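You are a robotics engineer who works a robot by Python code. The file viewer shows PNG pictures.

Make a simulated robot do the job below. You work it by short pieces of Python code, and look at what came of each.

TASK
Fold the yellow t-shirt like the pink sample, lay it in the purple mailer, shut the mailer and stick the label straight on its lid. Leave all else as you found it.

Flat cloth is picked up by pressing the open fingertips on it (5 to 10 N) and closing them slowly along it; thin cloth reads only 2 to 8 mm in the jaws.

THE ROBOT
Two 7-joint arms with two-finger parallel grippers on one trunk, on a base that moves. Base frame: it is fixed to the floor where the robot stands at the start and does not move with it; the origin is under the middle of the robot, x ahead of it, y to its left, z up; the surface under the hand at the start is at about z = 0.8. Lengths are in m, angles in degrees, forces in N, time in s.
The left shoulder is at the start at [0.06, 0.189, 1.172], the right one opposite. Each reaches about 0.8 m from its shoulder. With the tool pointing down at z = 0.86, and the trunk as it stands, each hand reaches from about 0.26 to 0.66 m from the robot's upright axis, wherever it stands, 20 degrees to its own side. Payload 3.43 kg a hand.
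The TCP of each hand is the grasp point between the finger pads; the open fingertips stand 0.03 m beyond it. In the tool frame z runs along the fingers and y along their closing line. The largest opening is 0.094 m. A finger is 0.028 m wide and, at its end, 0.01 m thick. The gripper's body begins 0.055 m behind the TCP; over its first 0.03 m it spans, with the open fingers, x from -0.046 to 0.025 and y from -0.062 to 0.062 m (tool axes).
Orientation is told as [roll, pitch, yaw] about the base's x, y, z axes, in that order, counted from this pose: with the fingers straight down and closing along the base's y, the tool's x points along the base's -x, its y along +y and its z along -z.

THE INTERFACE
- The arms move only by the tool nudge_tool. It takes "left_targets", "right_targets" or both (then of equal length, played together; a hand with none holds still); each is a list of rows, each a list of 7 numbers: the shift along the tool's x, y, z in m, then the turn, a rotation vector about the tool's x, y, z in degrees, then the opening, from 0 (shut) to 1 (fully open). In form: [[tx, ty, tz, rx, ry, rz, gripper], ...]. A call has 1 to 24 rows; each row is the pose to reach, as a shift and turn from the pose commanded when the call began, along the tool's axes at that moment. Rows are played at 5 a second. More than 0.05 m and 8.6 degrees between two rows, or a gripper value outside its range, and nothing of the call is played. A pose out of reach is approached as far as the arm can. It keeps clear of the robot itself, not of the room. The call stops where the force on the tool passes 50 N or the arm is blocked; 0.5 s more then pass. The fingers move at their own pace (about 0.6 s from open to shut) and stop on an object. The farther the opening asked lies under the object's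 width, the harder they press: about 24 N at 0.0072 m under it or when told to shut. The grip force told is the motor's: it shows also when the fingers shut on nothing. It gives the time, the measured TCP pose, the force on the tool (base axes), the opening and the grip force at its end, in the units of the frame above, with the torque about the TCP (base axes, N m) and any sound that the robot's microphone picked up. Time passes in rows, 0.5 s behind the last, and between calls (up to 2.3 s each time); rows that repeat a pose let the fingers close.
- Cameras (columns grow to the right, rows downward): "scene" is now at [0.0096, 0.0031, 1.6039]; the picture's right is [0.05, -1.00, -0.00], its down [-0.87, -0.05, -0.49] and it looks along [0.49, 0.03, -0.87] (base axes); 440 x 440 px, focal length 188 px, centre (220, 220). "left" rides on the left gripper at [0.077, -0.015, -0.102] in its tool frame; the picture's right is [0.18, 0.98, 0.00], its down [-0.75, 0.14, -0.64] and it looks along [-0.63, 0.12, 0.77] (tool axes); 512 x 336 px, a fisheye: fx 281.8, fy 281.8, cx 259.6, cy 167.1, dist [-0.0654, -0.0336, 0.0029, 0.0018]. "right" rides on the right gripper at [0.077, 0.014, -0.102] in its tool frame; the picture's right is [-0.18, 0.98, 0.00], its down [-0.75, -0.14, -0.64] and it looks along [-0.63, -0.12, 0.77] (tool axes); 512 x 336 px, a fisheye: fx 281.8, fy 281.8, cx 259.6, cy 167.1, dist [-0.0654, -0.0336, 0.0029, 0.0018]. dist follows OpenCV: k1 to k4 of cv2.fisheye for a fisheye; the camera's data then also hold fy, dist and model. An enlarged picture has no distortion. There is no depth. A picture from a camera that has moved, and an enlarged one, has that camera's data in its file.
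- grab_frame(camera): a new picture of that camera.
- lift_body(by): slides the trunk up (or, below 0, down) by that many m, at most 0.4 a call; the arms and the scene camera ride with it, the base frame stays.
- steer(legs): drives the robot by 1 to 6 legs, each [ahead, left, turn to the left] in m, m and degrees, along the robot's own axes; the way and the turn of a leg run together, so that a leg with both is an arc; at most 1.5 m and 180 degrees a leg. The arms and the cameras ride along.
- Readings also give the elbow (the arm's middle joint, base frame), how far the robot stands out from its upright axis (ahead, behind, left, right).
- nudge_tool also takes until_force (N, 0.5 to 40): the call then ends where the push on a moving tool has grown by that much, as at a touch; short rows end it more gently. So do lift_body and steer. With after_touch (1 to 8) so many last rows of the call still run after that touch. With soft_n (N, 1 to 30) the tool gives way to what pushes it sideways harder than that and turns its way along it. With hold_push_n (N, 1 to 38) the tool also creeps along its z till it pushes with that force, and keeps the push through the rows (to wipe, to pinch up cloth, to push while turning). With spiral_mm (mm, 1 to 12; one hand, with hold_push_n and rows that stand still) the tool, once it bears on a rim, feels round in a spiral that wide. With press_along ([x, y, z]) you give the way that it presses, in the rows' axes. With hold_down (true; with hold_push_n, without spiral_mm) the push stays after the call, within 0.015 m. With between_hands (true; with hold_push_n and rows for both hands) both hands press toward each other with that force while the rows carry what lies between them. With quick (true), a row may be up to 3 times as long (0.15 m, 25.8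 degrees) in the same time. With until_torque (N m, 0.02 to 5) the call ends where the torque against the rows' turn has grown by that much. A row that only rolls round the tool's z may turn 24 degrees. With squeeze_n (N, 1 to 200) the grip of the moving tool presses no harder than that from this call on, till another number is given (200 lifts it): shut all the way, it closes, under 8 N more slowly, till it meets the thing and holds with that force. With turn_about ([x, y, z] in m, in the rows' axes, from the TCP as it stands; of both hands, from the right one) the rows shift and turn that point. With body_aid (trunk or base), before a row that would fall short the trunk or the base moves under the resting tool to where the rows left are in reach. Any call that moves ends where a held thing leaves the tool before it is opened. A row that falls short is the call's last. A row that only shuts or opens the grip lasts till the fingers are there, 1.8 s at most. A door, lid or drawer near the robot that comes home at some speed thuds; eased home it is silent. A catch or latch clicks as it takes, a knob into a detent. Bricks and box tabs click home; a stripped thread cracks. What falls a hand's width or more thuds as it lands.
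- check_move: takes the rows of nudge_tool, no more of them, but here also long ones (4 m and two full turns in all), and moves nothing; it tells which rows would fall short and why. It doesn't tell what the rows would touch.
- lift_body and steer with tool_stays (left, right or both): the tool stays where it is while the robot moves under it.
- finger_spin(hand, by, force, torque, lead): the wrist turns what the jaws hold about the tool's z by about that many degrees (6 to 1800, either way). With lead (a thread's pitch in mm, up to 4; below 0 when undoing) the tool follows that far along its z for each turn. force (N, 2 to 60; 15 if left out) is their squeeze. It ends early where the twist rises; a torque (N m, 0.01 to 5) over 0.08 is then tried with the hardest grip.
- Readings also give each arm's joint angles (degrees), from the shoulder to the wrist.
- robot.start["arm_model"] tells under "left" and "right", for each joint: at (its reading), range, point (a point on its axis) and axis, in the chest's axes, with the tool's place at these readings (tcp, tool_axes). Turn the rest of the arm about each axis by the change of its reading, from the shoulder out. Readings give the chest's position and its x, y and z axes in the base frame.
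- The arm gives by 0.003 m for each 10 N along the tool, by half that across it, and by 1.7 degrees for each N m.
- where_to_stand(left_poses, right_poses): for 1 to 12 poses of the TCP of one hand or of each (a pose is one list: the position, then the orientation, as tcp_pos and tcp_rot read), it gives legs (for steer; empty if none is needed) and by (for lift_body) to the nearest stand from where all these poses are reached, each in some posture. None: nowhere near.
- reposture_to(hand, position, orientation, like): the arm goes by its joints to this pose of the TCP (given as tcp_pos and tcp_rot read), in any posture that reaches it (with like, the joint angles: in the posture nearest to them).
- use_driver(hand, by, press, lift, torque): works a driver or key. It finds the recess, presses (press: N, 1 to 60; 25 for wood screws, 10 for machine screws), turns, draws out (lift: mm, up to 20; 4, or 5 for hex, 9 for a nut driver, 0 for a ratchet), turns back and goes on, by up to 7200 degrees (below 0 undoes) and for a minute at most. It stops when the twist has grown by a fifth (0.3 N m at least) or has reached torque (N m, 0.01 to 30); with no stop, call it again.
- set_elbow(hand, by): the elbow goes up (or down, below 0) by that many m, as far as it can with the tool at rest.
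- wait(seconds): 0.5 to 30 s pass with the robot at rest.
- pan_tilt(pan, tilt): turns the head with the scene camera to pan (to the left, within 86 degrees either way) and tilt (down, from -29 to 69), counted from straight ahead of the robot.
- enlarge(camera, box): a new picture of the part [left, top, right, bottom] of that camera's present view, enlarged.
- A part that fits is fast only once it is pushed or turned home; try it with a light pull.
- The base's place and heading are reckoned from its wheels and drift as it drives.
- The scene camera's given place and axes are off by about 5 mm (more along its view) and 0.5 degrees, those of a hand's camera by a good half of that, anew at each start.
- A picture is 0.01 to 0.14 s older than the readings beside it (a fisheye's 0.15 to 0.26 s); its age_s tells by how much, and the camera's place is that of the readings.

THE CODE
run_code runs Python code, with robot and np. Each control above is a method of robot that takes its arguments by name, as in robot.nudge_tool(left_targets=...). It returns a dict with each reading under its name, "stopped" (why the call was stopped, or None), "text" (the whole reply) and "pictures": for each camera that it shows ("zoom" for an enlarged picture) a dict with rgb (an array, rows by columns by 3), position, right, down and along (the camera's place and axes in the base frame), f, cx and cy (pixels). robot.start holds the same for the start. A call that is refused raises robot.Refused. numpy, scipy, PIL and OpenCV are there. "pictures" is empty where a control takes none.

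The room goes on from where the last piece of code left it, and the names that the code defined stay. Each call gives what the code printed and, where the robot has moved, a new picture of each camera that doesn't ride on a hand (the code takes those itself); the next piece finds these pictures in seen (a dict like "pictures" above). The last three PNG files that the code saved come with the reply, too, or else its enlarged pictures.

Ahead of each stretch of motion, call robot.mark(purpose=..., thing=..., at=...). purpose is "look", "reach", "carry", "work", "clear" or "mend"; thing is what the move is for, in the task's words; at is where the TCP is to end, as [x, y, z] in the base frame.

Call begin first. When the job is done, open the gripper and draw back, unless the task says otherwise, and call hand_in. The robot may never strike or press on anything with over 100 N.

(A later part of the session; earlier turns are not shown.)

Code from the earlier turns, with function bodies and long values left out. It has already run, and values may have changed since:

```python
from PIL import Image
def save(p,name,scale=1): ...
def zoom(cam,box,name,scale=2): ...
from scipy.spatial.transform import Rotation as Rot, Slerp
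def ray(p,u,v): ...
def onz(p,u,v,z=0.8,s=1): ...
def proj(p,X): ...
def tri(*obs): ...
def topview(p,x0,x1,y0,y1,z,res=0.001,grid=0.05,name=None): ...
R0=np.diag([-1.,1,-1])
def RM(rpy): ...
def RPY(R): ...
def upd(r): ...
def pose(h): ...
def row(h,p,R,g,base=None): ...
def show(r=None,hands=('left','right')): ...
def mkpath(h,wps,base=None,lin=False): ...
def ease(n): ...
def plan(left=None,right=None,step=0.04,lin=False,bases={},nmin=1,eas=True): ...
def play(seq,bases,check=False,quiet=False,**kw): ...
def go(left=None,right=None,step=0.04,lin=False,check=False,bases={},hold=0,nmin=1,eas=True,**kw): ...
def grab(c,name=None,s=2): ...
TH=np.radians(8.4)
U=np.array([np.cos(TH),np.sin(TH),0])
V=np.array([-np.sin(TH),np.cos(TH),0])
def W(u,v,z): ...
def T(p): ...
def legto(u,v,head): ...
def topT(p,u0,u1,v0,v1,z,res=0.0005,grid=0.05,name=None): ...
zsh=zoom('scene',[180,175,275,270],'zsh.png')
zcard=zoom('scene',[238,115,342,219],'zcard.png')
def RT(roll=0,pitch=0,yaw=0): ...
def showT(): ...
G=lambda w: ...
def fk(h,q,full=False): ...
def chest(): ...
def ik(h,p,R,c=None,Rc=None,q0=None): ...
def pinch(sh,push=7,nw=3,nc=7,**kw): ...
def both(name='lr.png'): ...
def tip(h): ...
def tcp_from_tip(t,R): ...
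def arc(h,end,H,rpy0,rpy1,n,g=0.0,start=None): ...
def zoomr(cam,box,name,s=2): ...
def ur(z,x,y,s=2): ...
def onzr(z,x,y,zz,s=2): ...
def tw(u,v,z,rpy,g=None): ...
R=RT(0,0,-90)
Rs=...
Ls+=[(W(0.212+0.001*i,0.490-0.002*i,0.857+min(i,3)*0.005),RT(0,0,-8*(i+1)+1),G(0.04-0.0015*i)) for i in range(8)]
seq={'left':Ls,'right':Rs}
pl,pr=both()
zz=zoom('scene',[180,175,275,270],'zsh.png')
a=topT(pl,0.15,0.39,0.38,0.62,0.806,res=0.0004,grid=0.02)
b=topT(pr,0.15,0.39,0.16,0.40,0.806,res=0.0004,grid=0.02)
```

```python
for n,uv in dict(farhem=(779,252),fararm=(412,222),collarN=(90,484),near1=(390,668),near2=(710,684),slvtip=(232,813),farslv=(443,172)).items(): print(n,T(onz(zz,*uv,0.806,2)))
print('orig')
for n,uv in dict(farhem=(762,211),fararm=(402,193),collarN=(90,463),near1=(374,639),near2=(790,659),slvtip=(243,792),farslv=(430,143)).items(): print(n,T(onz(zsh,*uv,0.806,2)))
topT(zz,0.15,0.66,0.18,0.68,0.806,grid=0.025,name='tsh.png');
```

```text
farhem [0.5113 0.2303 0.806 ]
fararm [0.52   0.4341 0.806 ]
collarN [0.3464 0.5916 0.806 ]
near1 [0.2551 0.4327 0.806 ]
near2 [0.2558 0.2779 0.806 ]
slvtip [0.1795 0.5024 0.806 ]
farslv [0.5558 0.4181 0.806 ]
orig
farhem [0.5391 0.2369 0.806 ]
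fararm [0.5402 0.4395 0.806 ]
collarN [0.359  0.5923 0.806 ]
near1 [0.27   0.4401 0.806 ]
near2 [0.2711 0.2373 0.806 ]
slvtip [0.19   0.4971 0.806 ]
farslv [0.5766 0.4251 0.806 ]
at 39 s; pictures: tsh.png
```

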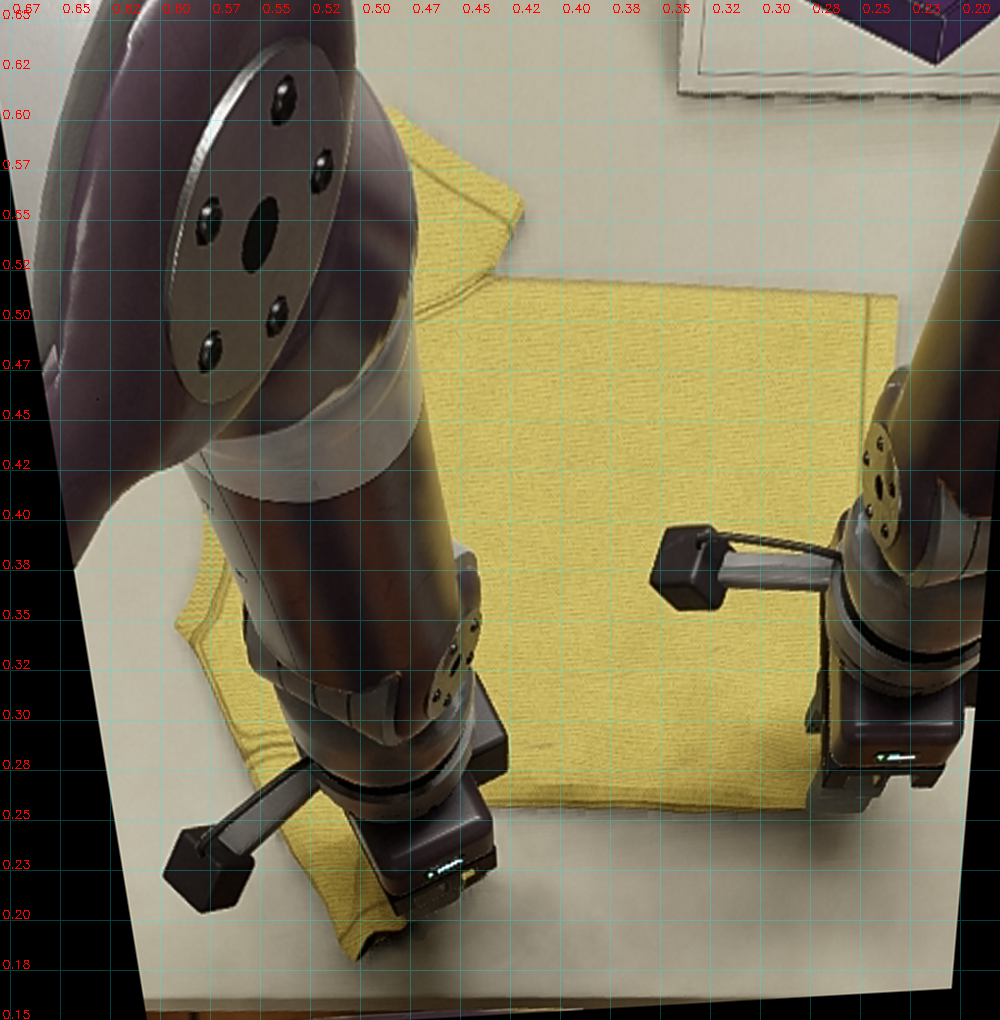

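```python
robot.mark(purpose='reach',thing='yellow t-shirt, near cuff and hem edge',at=W(0.212,0.491,0.835).tolist())
go(left=[(W(0.213,0.490,0.852),RT(0,0,-56),G(0.025)),(W(0.2123,0.491,0.837),RT(0,0,-56),G(0.025))],right=[(W(0.267,0.257,0.854),RT(0,0,-92),G(0.021)),(W(0.2665,0.256,0.840),RT(0,0,-92),G(0.021))],step=0.015); showT()
pl,pr=both()
```

```text
t 40.9 stopped: None
  left [0.1381, 0.5171, 0.8368] [0.1, -0.2, -47.4] F [0.2, 0.1, 0.5] gap 0.0248 gf 0.0 q [-29.4, 15.3, 65.4, 98.7, 1.4, 0.4, -28.1]
  right [0.2263, 0.2925, 0.8404] [0.1, 0.3, -83.1] F [0.2, 0.1, -0.2] gap 0.0213 gf 0.0 q [-4.8, 37.8, 31.0, 117.0, -2.2, -6.0, 98.7]
  txt: ["left joints allow a turn about the tool's z of: [310.0, -360.0]", "right joints allow a turn about the tool's z of: [240.0, -360.0]"]
  left uvz [0.2122 0.4914 0.8368] rpyT [  0.1  -0.2 -55.8]
  right uvz [0.2666 0.2563 0.8404] rpyT [  0.1   0.3 -91.5]
at 41 s; pictures: scene, lr.png
```

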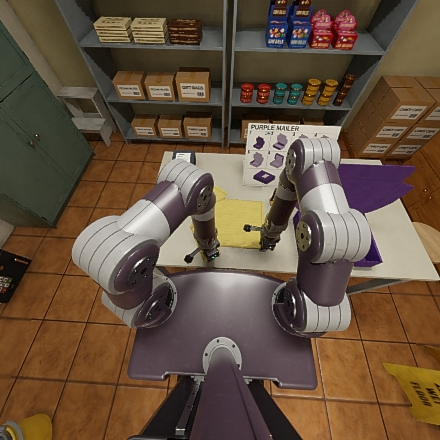

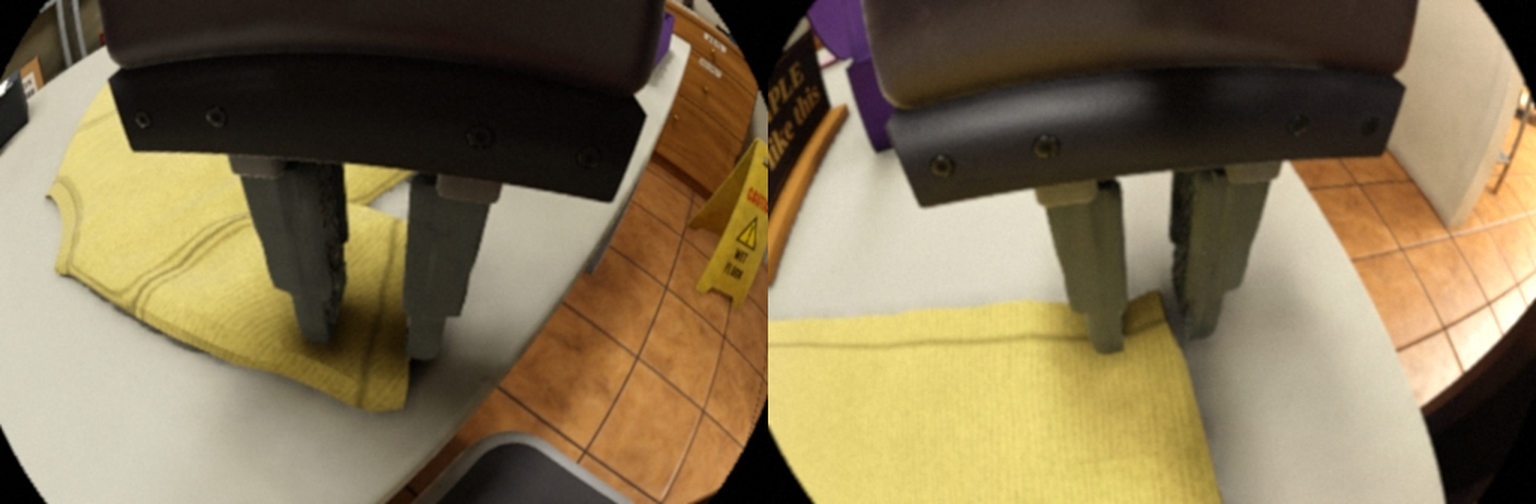

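```python
robot.mark(purpose='work',thing='yellow t-shirt, pinch the near side',at=W(0.217,0.494,0.834).tolist())
pinch({'left':0.006*(0.83*U+0.56*V),'right':0.004*U},push=6,nw=3,nc=5)
pl,pr=both()
```

```text
t 43.0 stopped: None
  left [0.1414, 0.5202, 0.8332] [0.0, 0.0, -47.5] F [-0.5, -1.3, 6.0] gap 0.0045 gf 4.1 q [-28.4, 16.1, 66.0, 96.9, 0.5, 1.0, -28.3]
  right [0.2295, 0.2926, 0.8367] [0.4, 0.3, -83.5] F [-1.4, -0.3, 5.7] gap 0.0027 gf 6.6 q [-4.6, 38.8, 30.9, 116.0, -2.4, -6.1, 99.1]
["left joints allow a turn about the tool's z of: [300.0, -360.0]", "right joints allow a turn about the tool's z of: [240.0, -360.0]"]
  left uvz [0.2159 0.494  0.8332] rpyT [  0.    0.  -55.9]
  right uvz [0.2698 0.2559 0.8367] rpyT [  0.4   0.3 -91.9]
at 43 s; pictures: scene, lr.png
```

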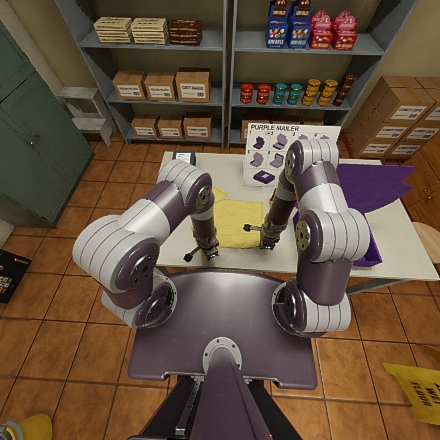

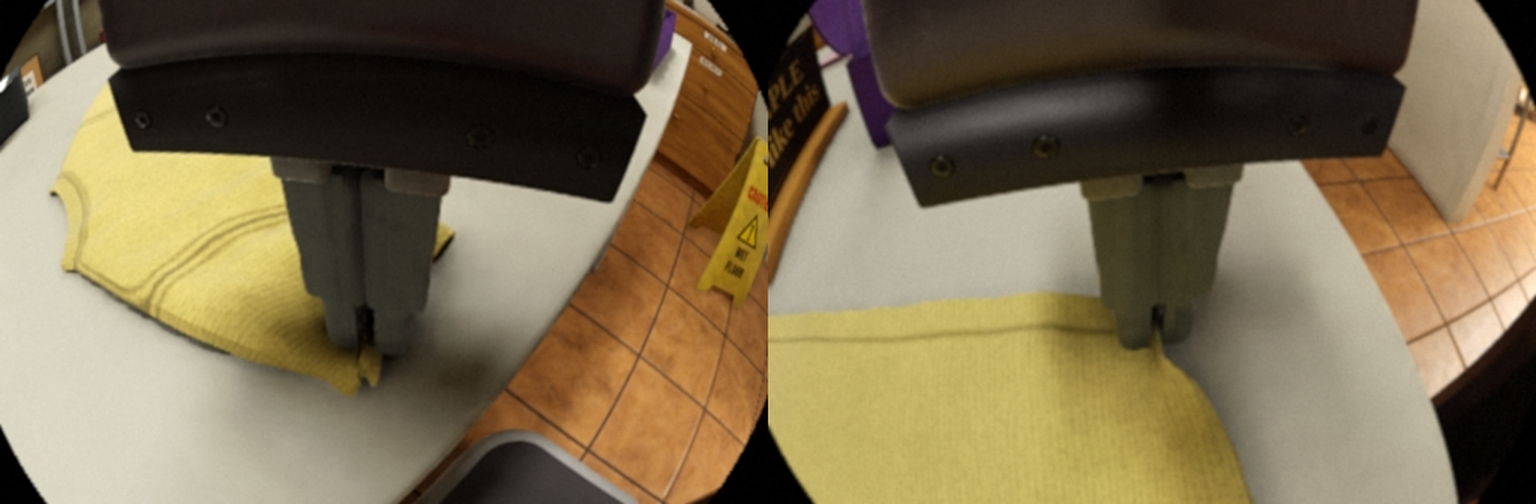

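```python
def RQ(tilt=0,yaw=0,tu=0): return Rot.from_euler('z',TH).as_matrix()@Rot.from_euler('zxy',[yaw,tu,tilt],degrees=True).as_matrix()@R0
def tq(u,v,z,q,g=None): R=RQ(*q); return (tcp_from_tip(W(u,v,z),R),R,g)
def arc(h,end,H,q0,q1,n,g=0.0,start=None):
    s=T(tip(h)) if start is None else np.array(start); e=np.array(end); out=[]
    for t in ease(n):
        ph=np.pi*t; f=0.5*(1-np.cos(ph))/2+0.5*t
        q=s+(e-s)*f; q[2]+=H*np.sin(ph)
        R=RQ(*(np.array(q0)+(np.array(q1)-np.array(q0))*t))
        out.append((tcp_from_tip(W(*q),R),R,g))
    return out
seq={'left':arc('left',(0.394,0.490,0.822),0.058,(0,-56),(18,-124),14),'right':arc('right',(0.319,0.254,0.821),0.016,(0,-92),(28,-92),14)}
b={h:pose(h) for h in seq}
play(seq,b,check=True)
robot.mark(purpose='work',thing='yellow t-shirt, fold the near side in',at=seq['left'][-1][0].tolist())
play(seq,b); showT()
pl,pr=both()
zz=zoom('scene',[180,175,275,270],'zsh.png')
topT(zz,0.22,0.66,0.18,0.68,0.808,grid=0.025,name='tsh.png');
```

```text
check 14 rows: every row is in reach
t 46.2 stopped: None
  left [0.3283, 0.5442, 0.8492] [-14.8, -10.0, -114.3] F [0.1, -0.1, 0.6] gap 0.004 gf 3.8 q [-14.6, 52.5, 35.9, 53.4, 5.5, 55.3, -113.6]
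  right [0.2935, 0.3002, 0.8446] [-28.3, -1.4, -83.2] F [0.3, -0.1, 0.1] gap 0.0025 gf 6.3 q [-2.9, 59.1, 13.8, 85.7, 1.4, 49.5, 94.0]
  txt: ["left joints allow a turn about the tool's z of: [60.0, -280.0]", "right joints allow a turn about the tool's z of: [70.0, -260.0]"]
  left uvz [0.4043 0.4904 0.8492] rpyT [ -14.8  -10.  -122.7]
  right uvz [0.3342 0.2541 0.8446] rpyT [-28.3  -1.4 -91.6]
at 46 s; pictures: scene, lr.png, zsh.png, tsh.png
```

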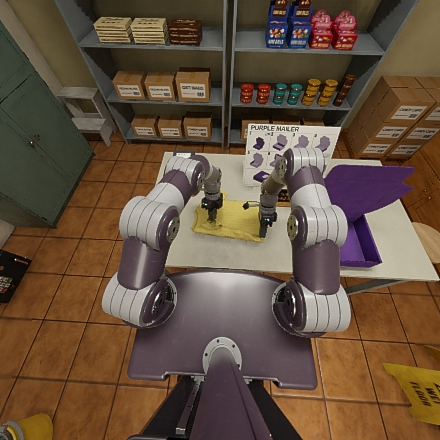

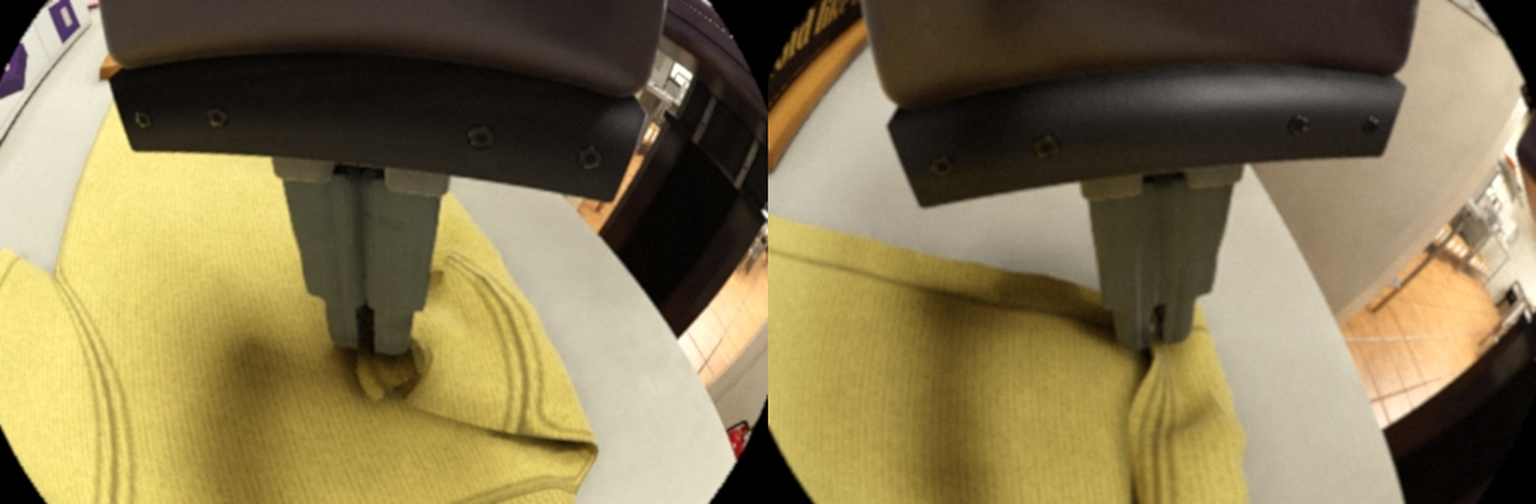

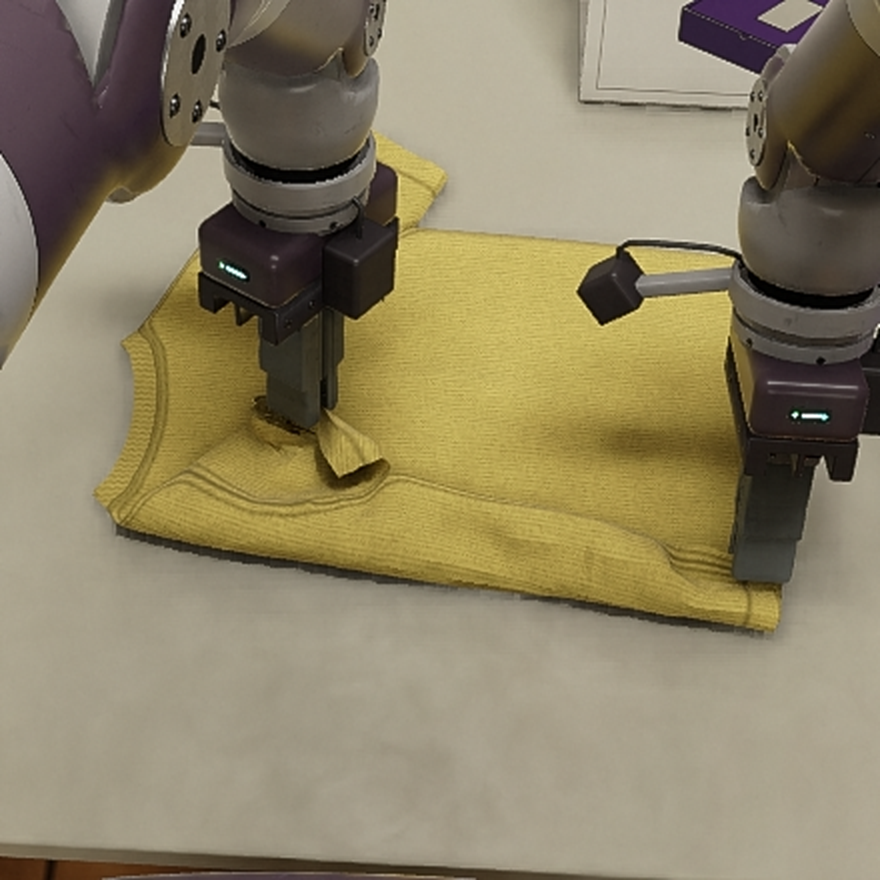

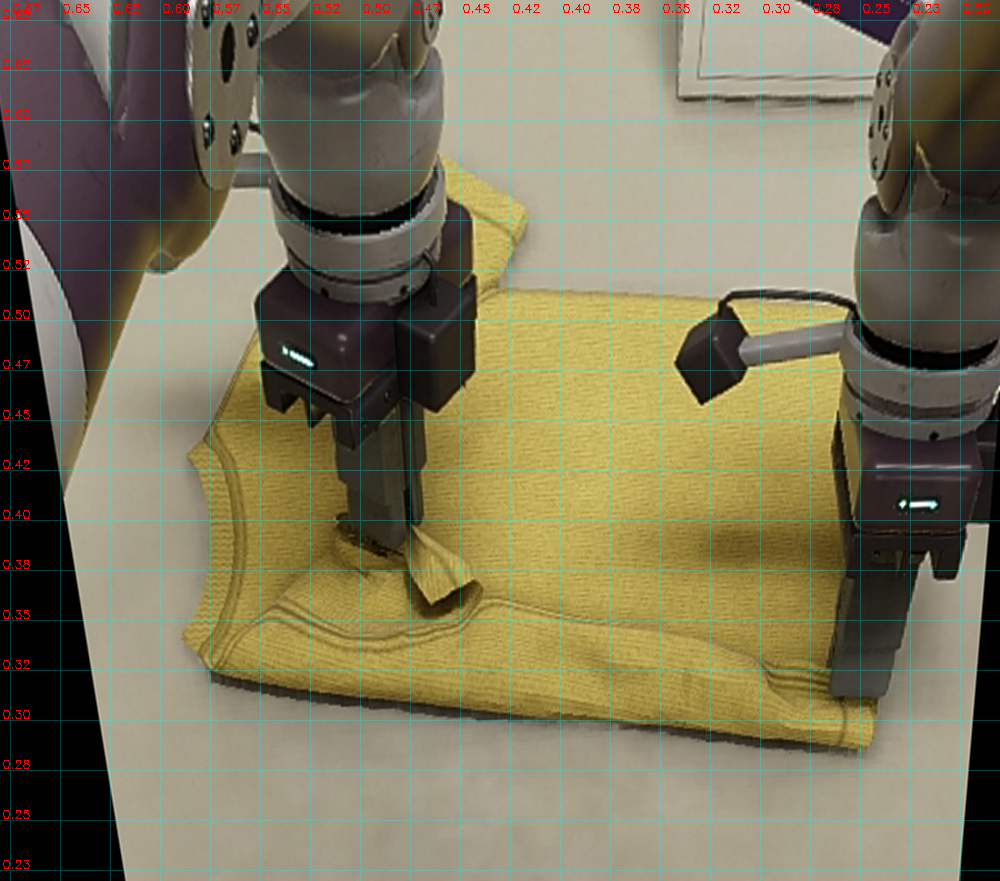

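```python
go(left=[tq(0.405,0.484,0.823,(14,-124))],right=[tq(0.341,0.251,0.821,(24,-92))],step=0.008); showT()
pl,pr=both()
zz=zoom('scene',[185,190,270,250],'zsh.png')
topT(zz,0.25,0.60,0.18,0.68,0.808,grid=0.025,name='tsh.png');
```

```text
t 47.3 stopped: None
  left [0.3372, 0.5393, 0.8522] [-11.8, -7.7, -114.7] F [-0.2, 0.3, 0.1] gap 0.004 gf 3.8 q [-15.5, 52.7, 32.9, 57.5, 4.7, 50.4, -112.0]
  right [0.3128, 0.2998, 0.8485] [-23.6, -0.4, -83.6] F [-0.4, 0.2, 0.3] gap 0.0025 gf 6.0 q [-2.1, 57.2, 15.8, 84.2, 1.8, 46.3, 92.9]
  txt: ["left joints allow a turn about the tool's z of: [60.0, -280.0]", "right joints allow a turn about the tool's z of: [70.0, -260.0]"]
  left uvz [0.4124 0.4843 0.8522] rpyT [ -11.8   -7.7 -123.1]
  right uvz [0.3532 0.2509 0.8485] rpyT [-23.6  -0.4 -92. ]
at 47 s; pictures: scene, lr.png, zsh.png, tsh.png
```

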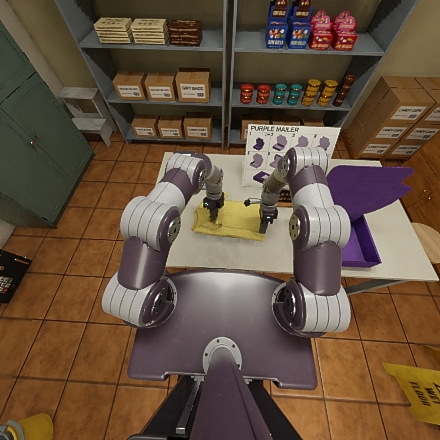

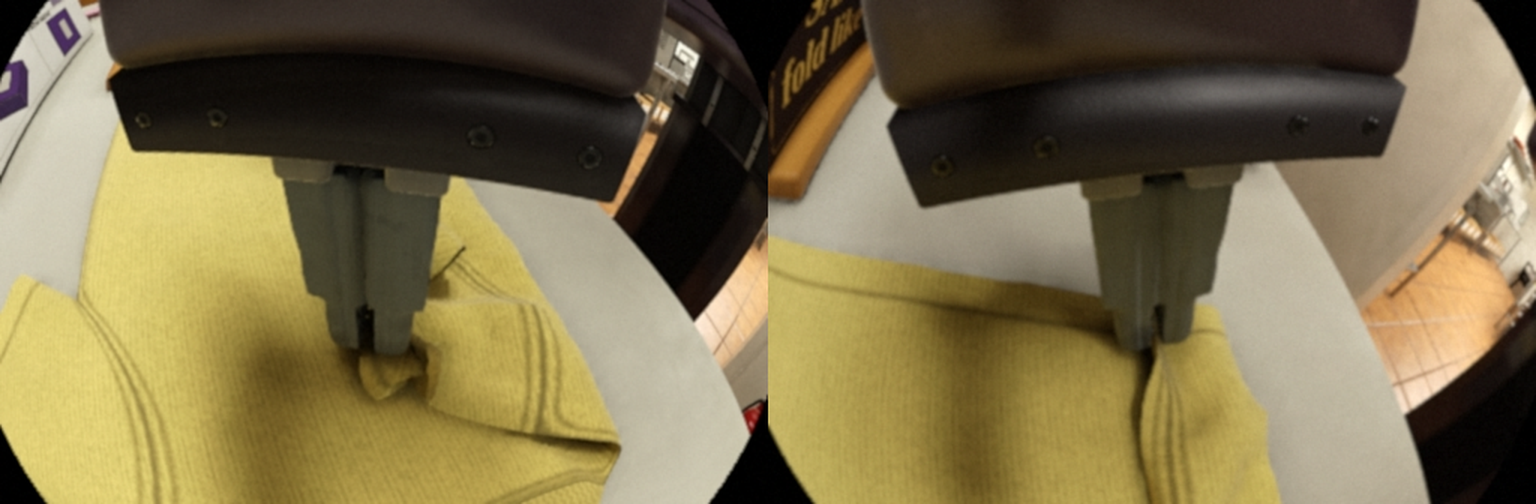

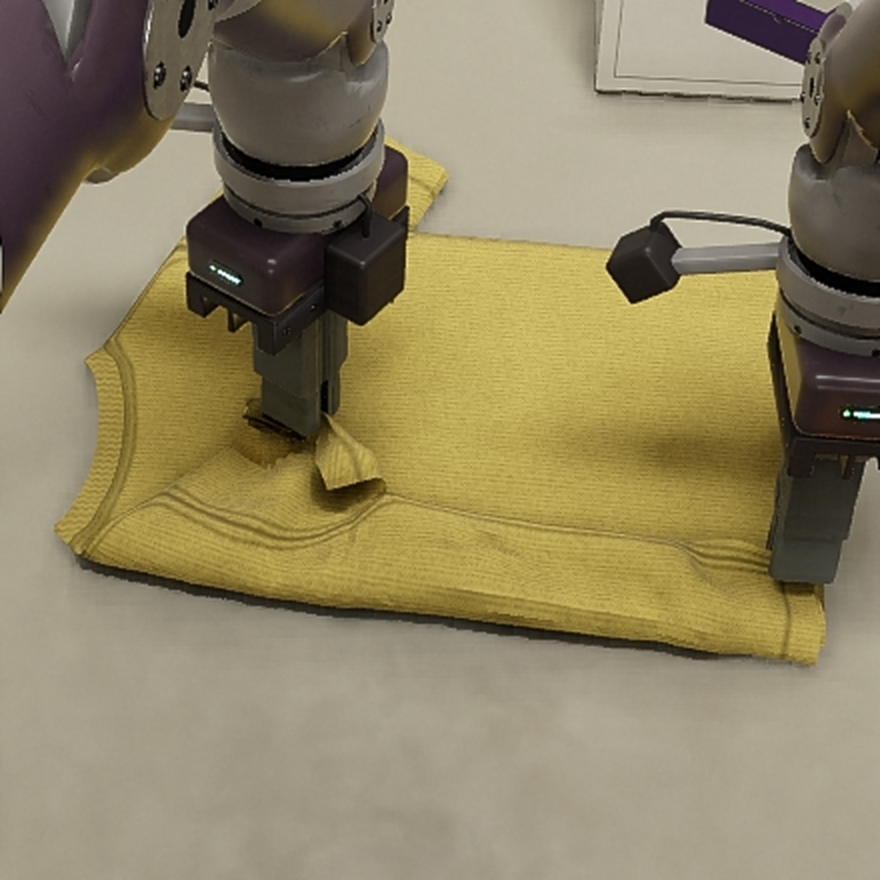

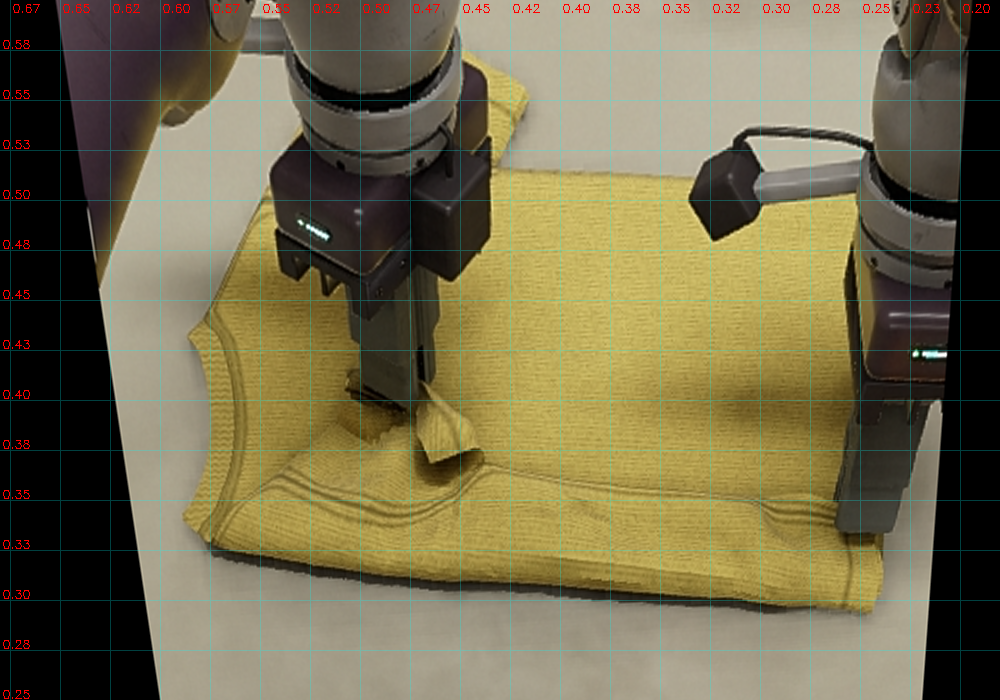

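```python
def sweep(h,d,tilt0,yaw,zs=0.822,tilt1=None,L=0.04,up=0.05,w=0.02):
    s=T(tip(h)); d=np.array([d[0],d[1],0.]); t1=tilt0*0.3 if tilt1 is None else tilt1; out=[]
    for dist,z,tl,g in [(0.003,s[2]+0.001,tilt0*0.95,0.011),(0.008,s[2]+0.002,tilt0*0.85,w),(0.008+L*0.25,zs+0.001,tilt0*0.7,w),(0.008+L*0.55,zs,tilt0*0.55,w),(0.008+L*0.85,zs,tilt0*0.4,w),(0.008+L*1.1,zs+0.008,t1,w),(0.008+L*1.3,zs+up*0.55,t1*0.6,w),(0.008+L*1.45,zs+up,t1*0.2,w)]:
        q=s+d*dist; out.append(tq(q[0],q[1],z,(tl,yaw),G(g)))
    return out
seq={'left':sweep('left',(0.87,-0.5),14,-124,L=0.045),'right':sweep('right',(1,-0.04),24,-92,zs=0.821,L=0.035)}
b={h:pose(h) for h in seq}
play(seq,b,check=True)
robot.mark(purpose='clear',thing='yellow t-shirt, near side',at=seq['left'][-1][0].tolist())
play(seq,b); showT()
pl,pr=both()
zz=zoom('scene',[185,180,275,250],'zsh.png')
topT(zz,0.25,0.66,0.18,0.68,0.808,grid=0.025,name='tsh.png');
```

```text
check 8 rows: every row is in reach
t 49.5 stopped: None
  left [0.3985, 0.5103, 0.9025] [-0.7, -0.5, -115.5] F [0.0, 0.1, 0.4] gap 0.0203 gf 0.0 q [-19.3, 48.8, 30.4, 55.6, 0.3, 45.9, -105.0]
  right [0.36, 0.3049, 0.9013] [-1.4, -0.1, -83.6] F [-0.2, 0.2, 0.2] gap 0.0203 gf 0.0 q [-2.2, 41.7, 19.2, 94.9, 0.0, 25.6, 94.4]
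  txt: ["left joints allow a turn about the tool's z of: [60.0, -270.0]", "right joints allow a turn about the tool's z of: [70.0, -260.0]"]
  left uvz [0.4688 0.4466 0.9025] rpyT [  -0.7   -0.5 -123.9]
  right uvz [0.4007 0.249  0.9013] rpyT [ -1.4  -0.1 -92. ]
at 49 s; pictures: scene, lr.png, zsh.png, tsh.png
```

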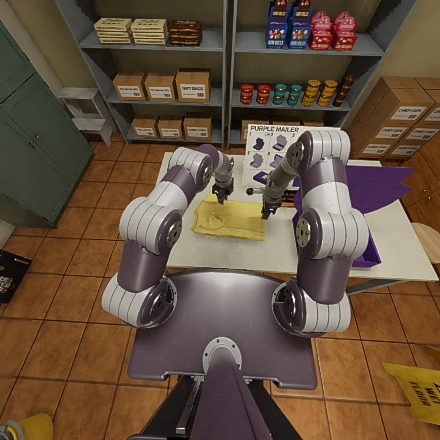

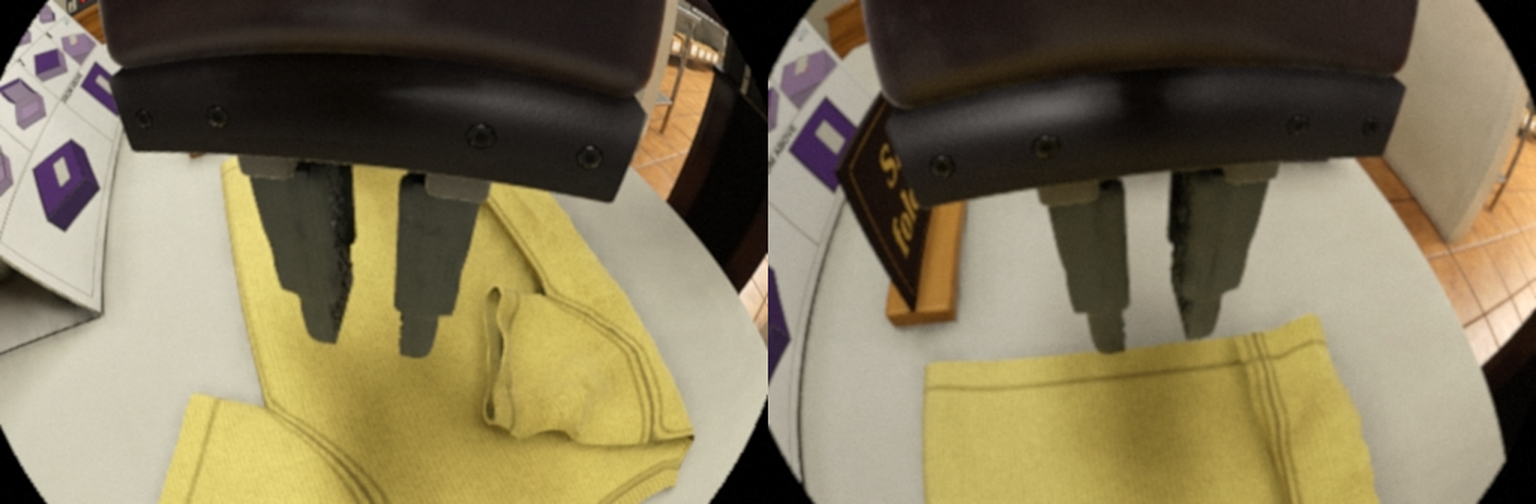

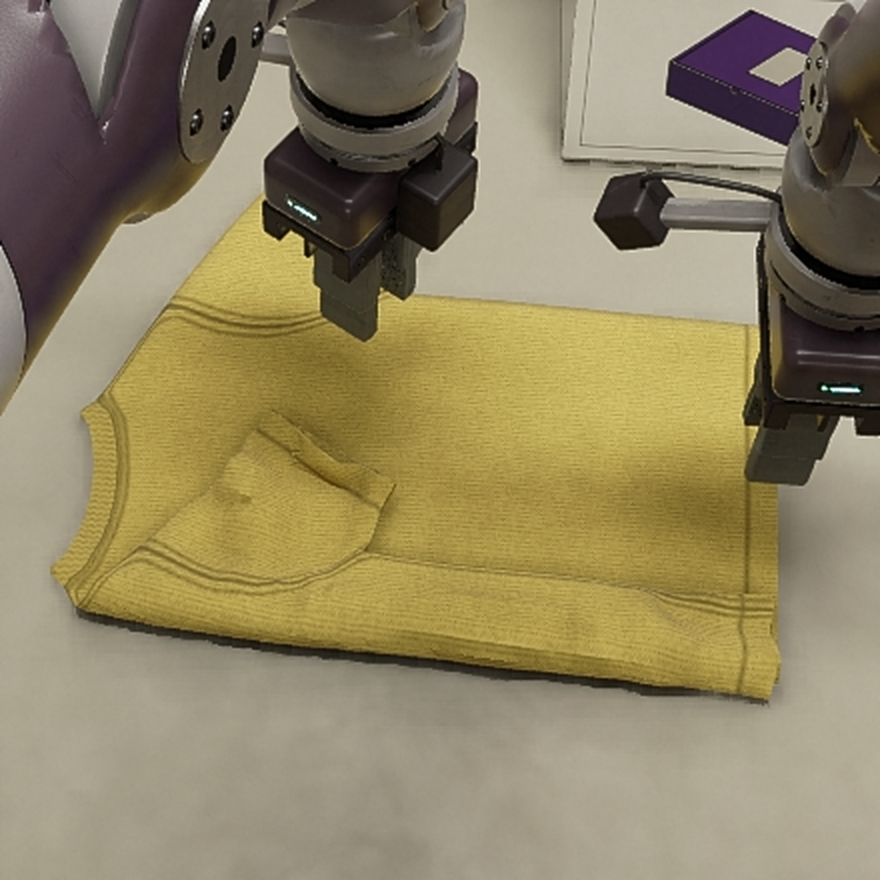

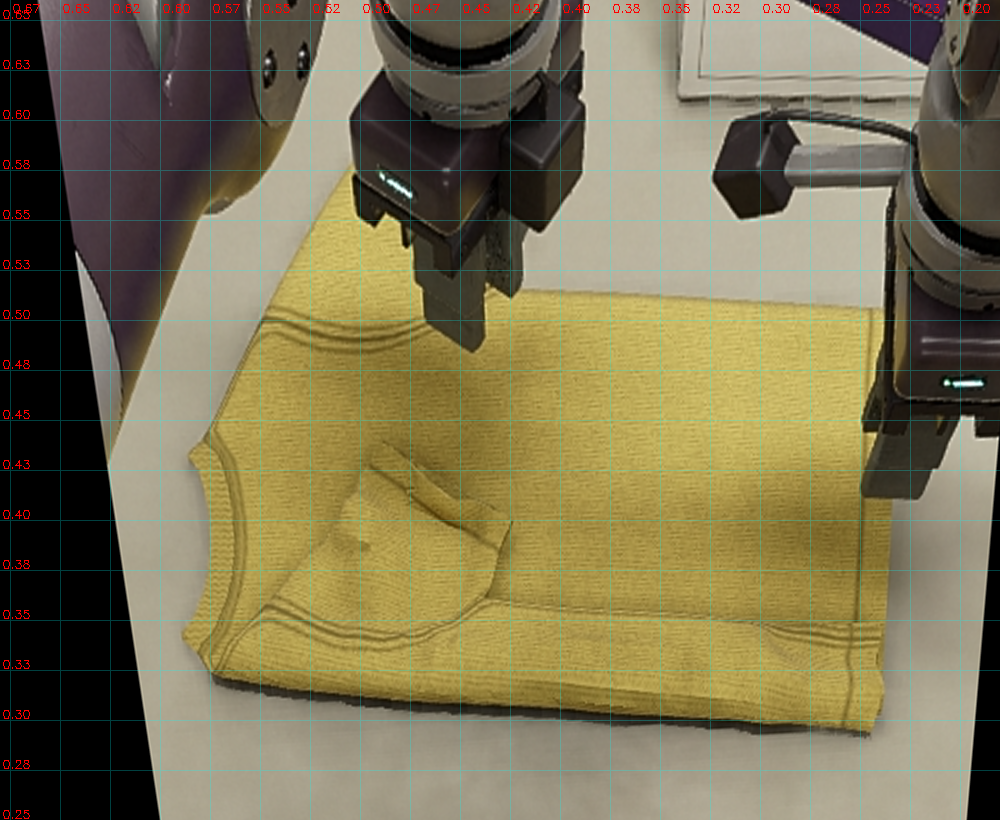

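```python
def lrpt(x,y):
    if x<768: return (pl,511-x/1.5,335-y/1.5,1)
    return (pr,511-(x-768)/1.5,335-y/1.5,1)
def lronz(x,y,z): q=lrpt(x,y); return T(onz(q[0],q[1],q[2],z))
X,e=tri(lrpt(836,172),(zcard,313,623,2)); print('sign top',T(X),e)
print('far slv low corner',lronz(190,395,0.806),'cuff',lronz(160,503,0.806),'armpit',lronz(267,406,0.806),'farhem',lronz(925,364,0.806),lronz(925,500,0.806))
robot.mark(purpose='reach',thing='yellow t-shirt, far cuff and hem edge',at=W(0.574,0.471,0.835).tolist())
r=upd(robot.steer(legs=[[0.06,0,0]])); print(r['stopped'],r['robot x, y, heading']); showT()
L=[(W(0.565,0.466,0.885),RQ(0,-126),G(0.025)),(W(0.574,0.471,0.858),RQ(0,-126),G(0.025))]
Rr=[(W(0.490,0.258,0.885),RQ(0,-92),G(0.023)),(W(0.497,0.259,0.858),RQ(0,-92),G(0.023))]
go(left=L,right=Rr,check=True)
```

```text
sign top [0.5058 0.2058 0.9304] [0.0036, 0.0036]
far slv low corner [0.5626 0.4185 0.806 ] cuff [0.5982 0.4753 0.806 ] armpit [0.5228 0.4369 0.806 ] farhem [0.5181 0.2183 0.806 ] [0.5228 0.2992 0.806 ]
None [-0.0583, 0.4154, 8.5]
  left uvz [0.5297 0.4474 0.9018] rpyT [  -0.8   -0.5 -123.9]
  right uvz [0.4612 0.2494 0.901 ] rpyT [ -1.6  -0.1 -92. ]
check 2 rows: every row is in reach
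at 51 s; pictures: scene
```

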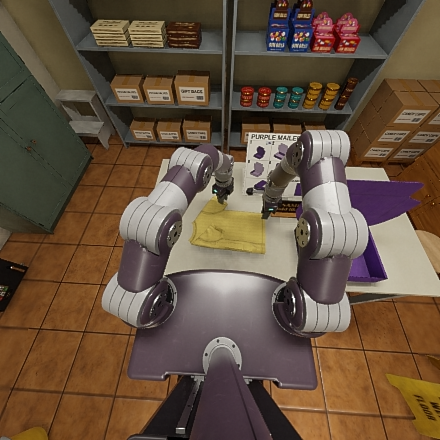

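```python
L=[(W(0.568,0.467,0.882),RQ(0,-126),G(0.025)),(W(0.578,0.472,0.856),RQ(0,-126),G(0.025))]
Rr=[(W(0.493,0.259,0.885),RQ(0,-92),G(0.023)),(W(0.502,0.260,0.858),RQ(0,-92),G(0.023))]
go(left=L,right=Rr,step=0.02); showT()
pl,pr=both()
a=topT(pl,0.46,0.66,0.38,0.58,0.807,res=0.0003,grid=0.02); b=topT(pr,0.40,0.60,0.16,0.36,0.811,res=0.0003,grid=0.02)
Image.fromarray(np.hstack([a,b])).save('t2.png')
```

```text
t 52.8 stopped: None
  left [0.5031, 0.5517, 0.856] [-0.2, 0.1, -117.3] F [-0.3, 0.0, -0.1] gap 0.0243 gf 0.1 q [-15.2, 66.0, 22.2, 41.6, -0.2, 50.2, -110.6]
  right [0.4583, 0.3307, 0.8581] [-0.1, 0.1, -83.6] F [-0.4, 0.4, 0.1] gap 0.0232 gf 0.0 q [-3.3, 52.8, 17.4, 83.3, 0.2, 26.3, 95.4]
  txt: ["left joints allow a turn about the tool's z of: [60.0, -280.0]", "right joints allow a turn about the tool's z of: [70.0, -260.0]"]
  left uvz [0.5783 0.4723 0.856 ] rpyT [  -0.2    0.1 -125.7]
  right uvz [0.5017 0.2602 0.8581] rpyT [ -0.1   0.1 -92. ]
at 53 s; pictures: scene, lr.png, t2.png
```

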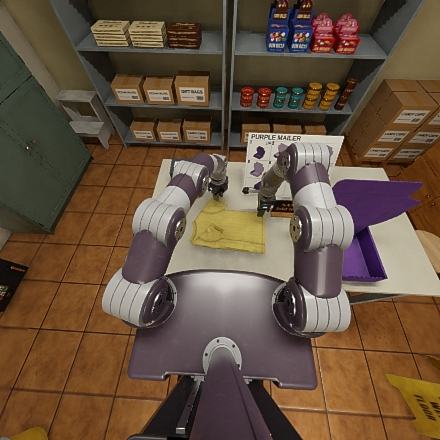

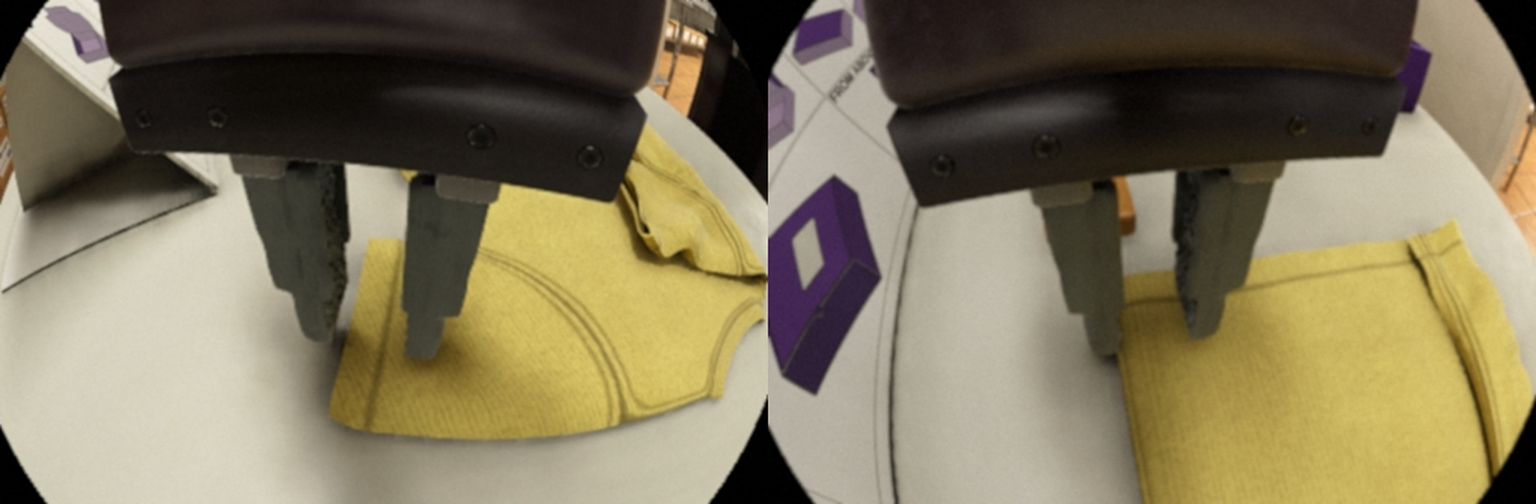

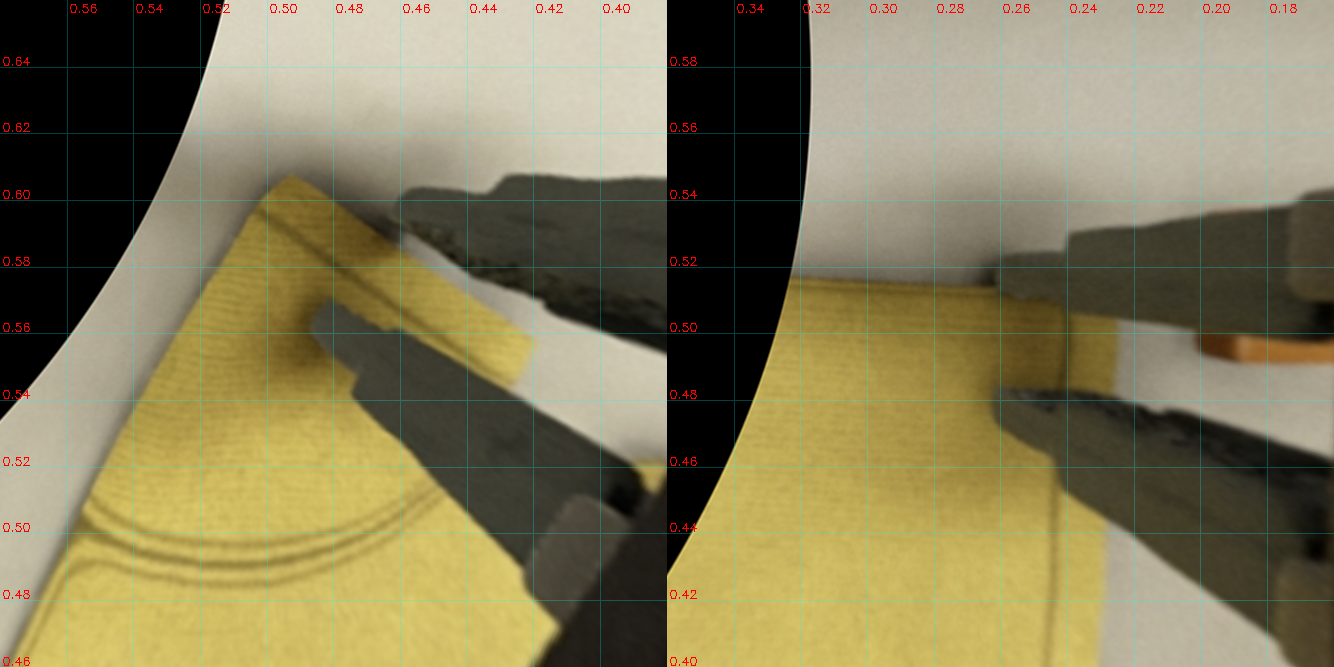

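```python
r=go(left=[(W(0.583,0.472,0.846),RQ(0,-125)),(W(0.583,0.472,0.837),RQ(0,-125))],right=[(W(0.5045,0.257,0.849),RQ(0,-92)),(W(0.5045,0.257,0.840),RQ(0,-92))],step=0.008,until_force=4); showT()
pl,pr=both('lr0.png')
if not r['stopped'] or True:
    robot.mark(purpose='work',thing='yellow t-shirt, pinch the far side',at=W(0.577,0.476,0.834).tolist())
    pinch({'left':-0.008*(0.82*U-0.573*V),'right':-0.007*U},push=6,nw=3,nc=5)
pl,pr=both()
```

```text
t 54.9 stopped: None
  left [0.5082, 0.5516, 0.8371] [0.1, -0.3, -116.8] F [-0.3, -0.1, -0.1] gap 0.0243 gf 0.0 q [-15.0, 71.0, 20.2, 38.1, 0.4, 50.6, -110.7]
  right [0.4615, 0.3287, 0.8403] [0.0, 0.1, -83.6] F [0.3, 0.1, -0.3] gap 0.0232 gf 0.0 q [-3.0, 55.8, 17.5, 81.0, 0.2, 25.6, 95.0]
  txt: ["left joints allow a turn about the tool's z of: [60.0, -280.0]", "right joints allow a turn about the tool's z of: [70.0, -260.0]"]
  left uvz [0.5833 0.4714 0.8371] rpyT [   0.1   -0.3 -125.2]
  right uvz [0.5046 0.2578 0.8403] rpyT [  0.    0.1 -92. ]
t 57.1 stopped: None
  left [0.5015, 0.5546, 0.8338] [0.2, 0.0, -116.9] F [0.8, -0.7, 5.4] gap 0.002 gf 23.7 q [-14.9, 69.1, 22.2, 40.1, 0.0, 48.3, -110.7]
  right [0.456, 0.3277, 0.8378] [0.2, -0.1, -83.6] F [1.0, 1.6, 5.1] gap 0.0035 gf 7.3 q [-3.2, 55.4, 18.2, 81.9, -0.4, 24.2, 95.8]
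["left joints allow a turn about the tool's z of: [60.0, -280.0]", "right joints allow a turn about the tool's z of: [70.0, -260.0]"]
  left uvz [0.5771 0.4754 0.8338] rpyT [   0.2    0.  -125.3]
  right uvz [0.499  0.2576 0.8378] rpyT [  0.2  -0.1 -92. ]
at 57 s; pictures: scene, lr0.png, lr.png
```

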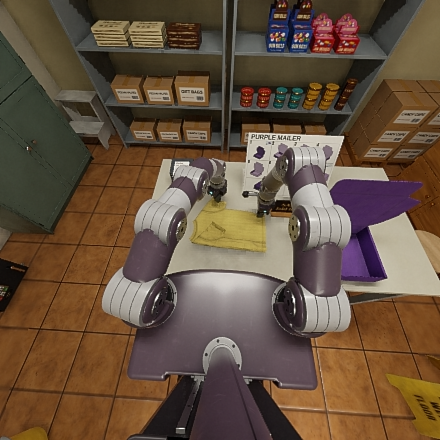

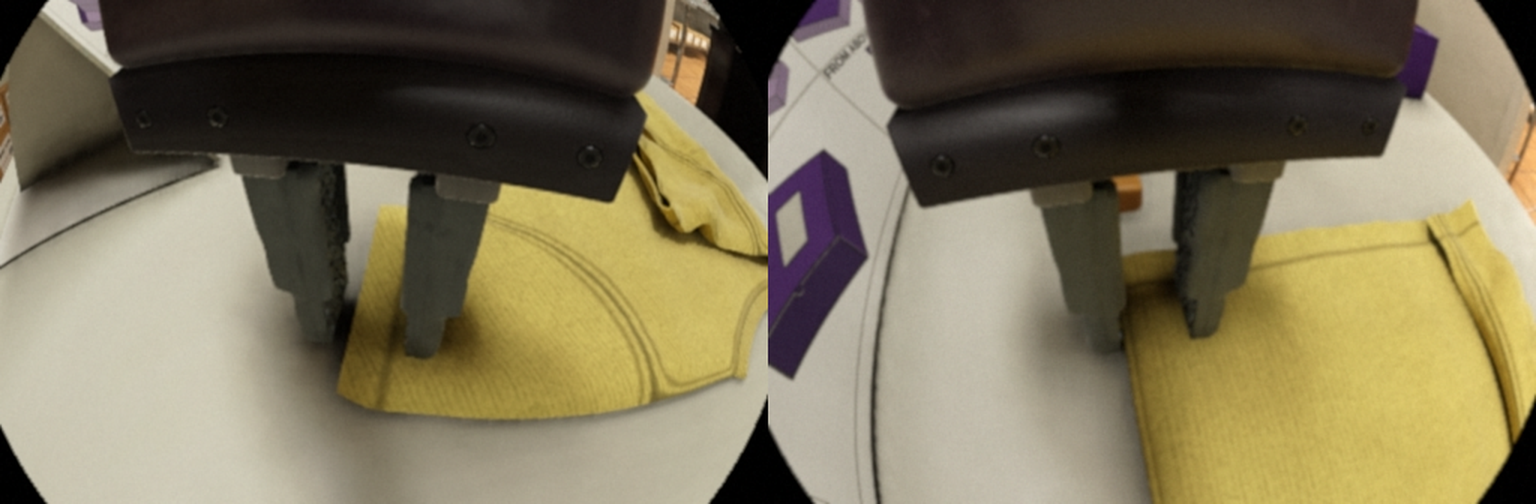

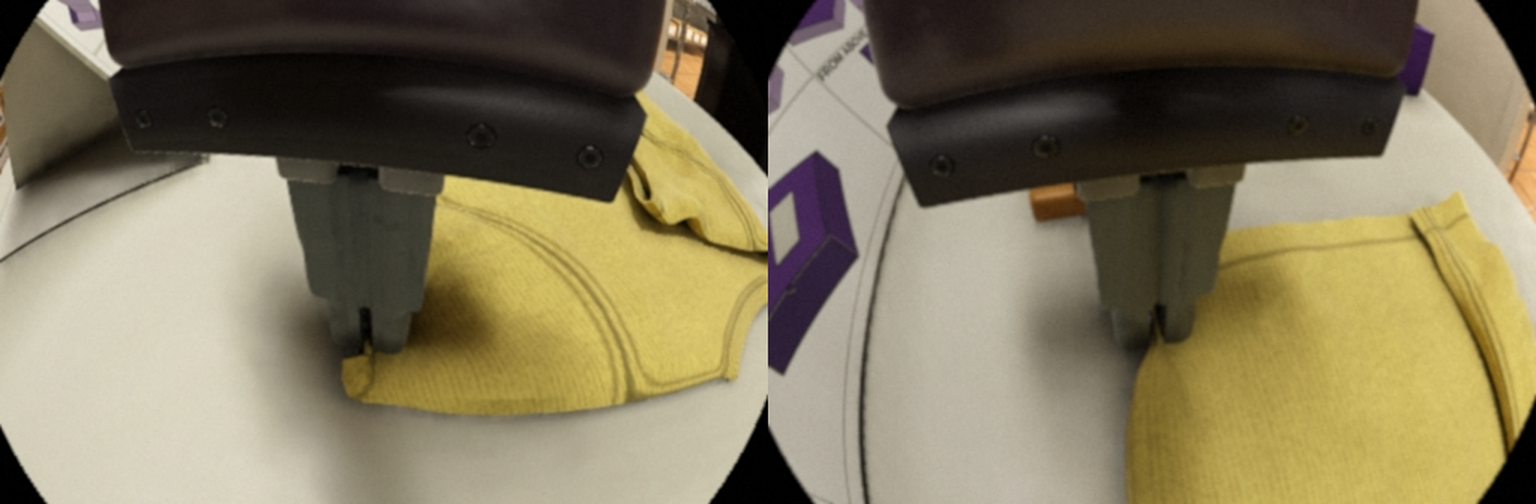

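```python
seq={'left':arc('left',(0.368,0.483,0.832),0.068,(0,-125),(-28,-62),15),'right':arc('right',(0.419,0.260,0.823),0.020,(0,-92),(-28,-92),15)}
b={h:pose(h) for h in seq}
play(seq,b,check=True)
robot.mark(purpose='work',thing='yellow t-shirt, fold the far side in',at=seq['left'][-1][0].tolist())
play(seq,b); showT()
pl,pr=both()
zz=zoom('scene',[180,190,280,265],'zsh.png')
topT(zz,0.25,0.60,0.18,0.68,0.808,grid=0.025,name='tsh.png');
```

```text
check 15 rows: right hand would fall short: row 11, 12, 13, 14, 15 (row 11: joint 3 at its end (1 is at the shoulder); short by 0.004 m and 1.0 degrees; another posture of the arm reaches the last pose; with body_aid the robot looks for a place from which the rows are in reach)
t 59.9 stopped: None
  left [0.3141, 0.5342, 0.8941] [21.2, -5.5, -67.9] F [-0.3, 0.0, 0.1] gap 0.002 gf 23.9 q [-27.0, -10.8, 93.9, 70.9, -57.6, 11.4, 6.9]
  right [0.3807, 0.319, 0.8601] [20.9, 1.0, -83.5] F [0.2, -0.2, -0.4] gap 0.0035 gf 6.7 q [-5.1, -1.2, 93.8, 65.0, -49.4, 2.2, 146.5]
  txt: ['right hand out of reach, approached as far as the arm can: row 11 (row 11: joint 3 at its end (1 is at the shoulder); short by 0.004 m and 1.0 degrees)', "left joints allow a turn about the tool's z of: [270.0, -160.0]", "right joints allow a turn about the tool's z of: [50.0, -360.0]"]
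  left uvz [0.3888 0.4826 0.8941] rpyT [ 21.2  -5.5 -76.3]
  right uvz [0.4232 0.26   0.8601] rpyT [ 20.9   1.  -91.9]
at 60 s; pictures: scene, lr.png, zsh.png, tsh.png
```

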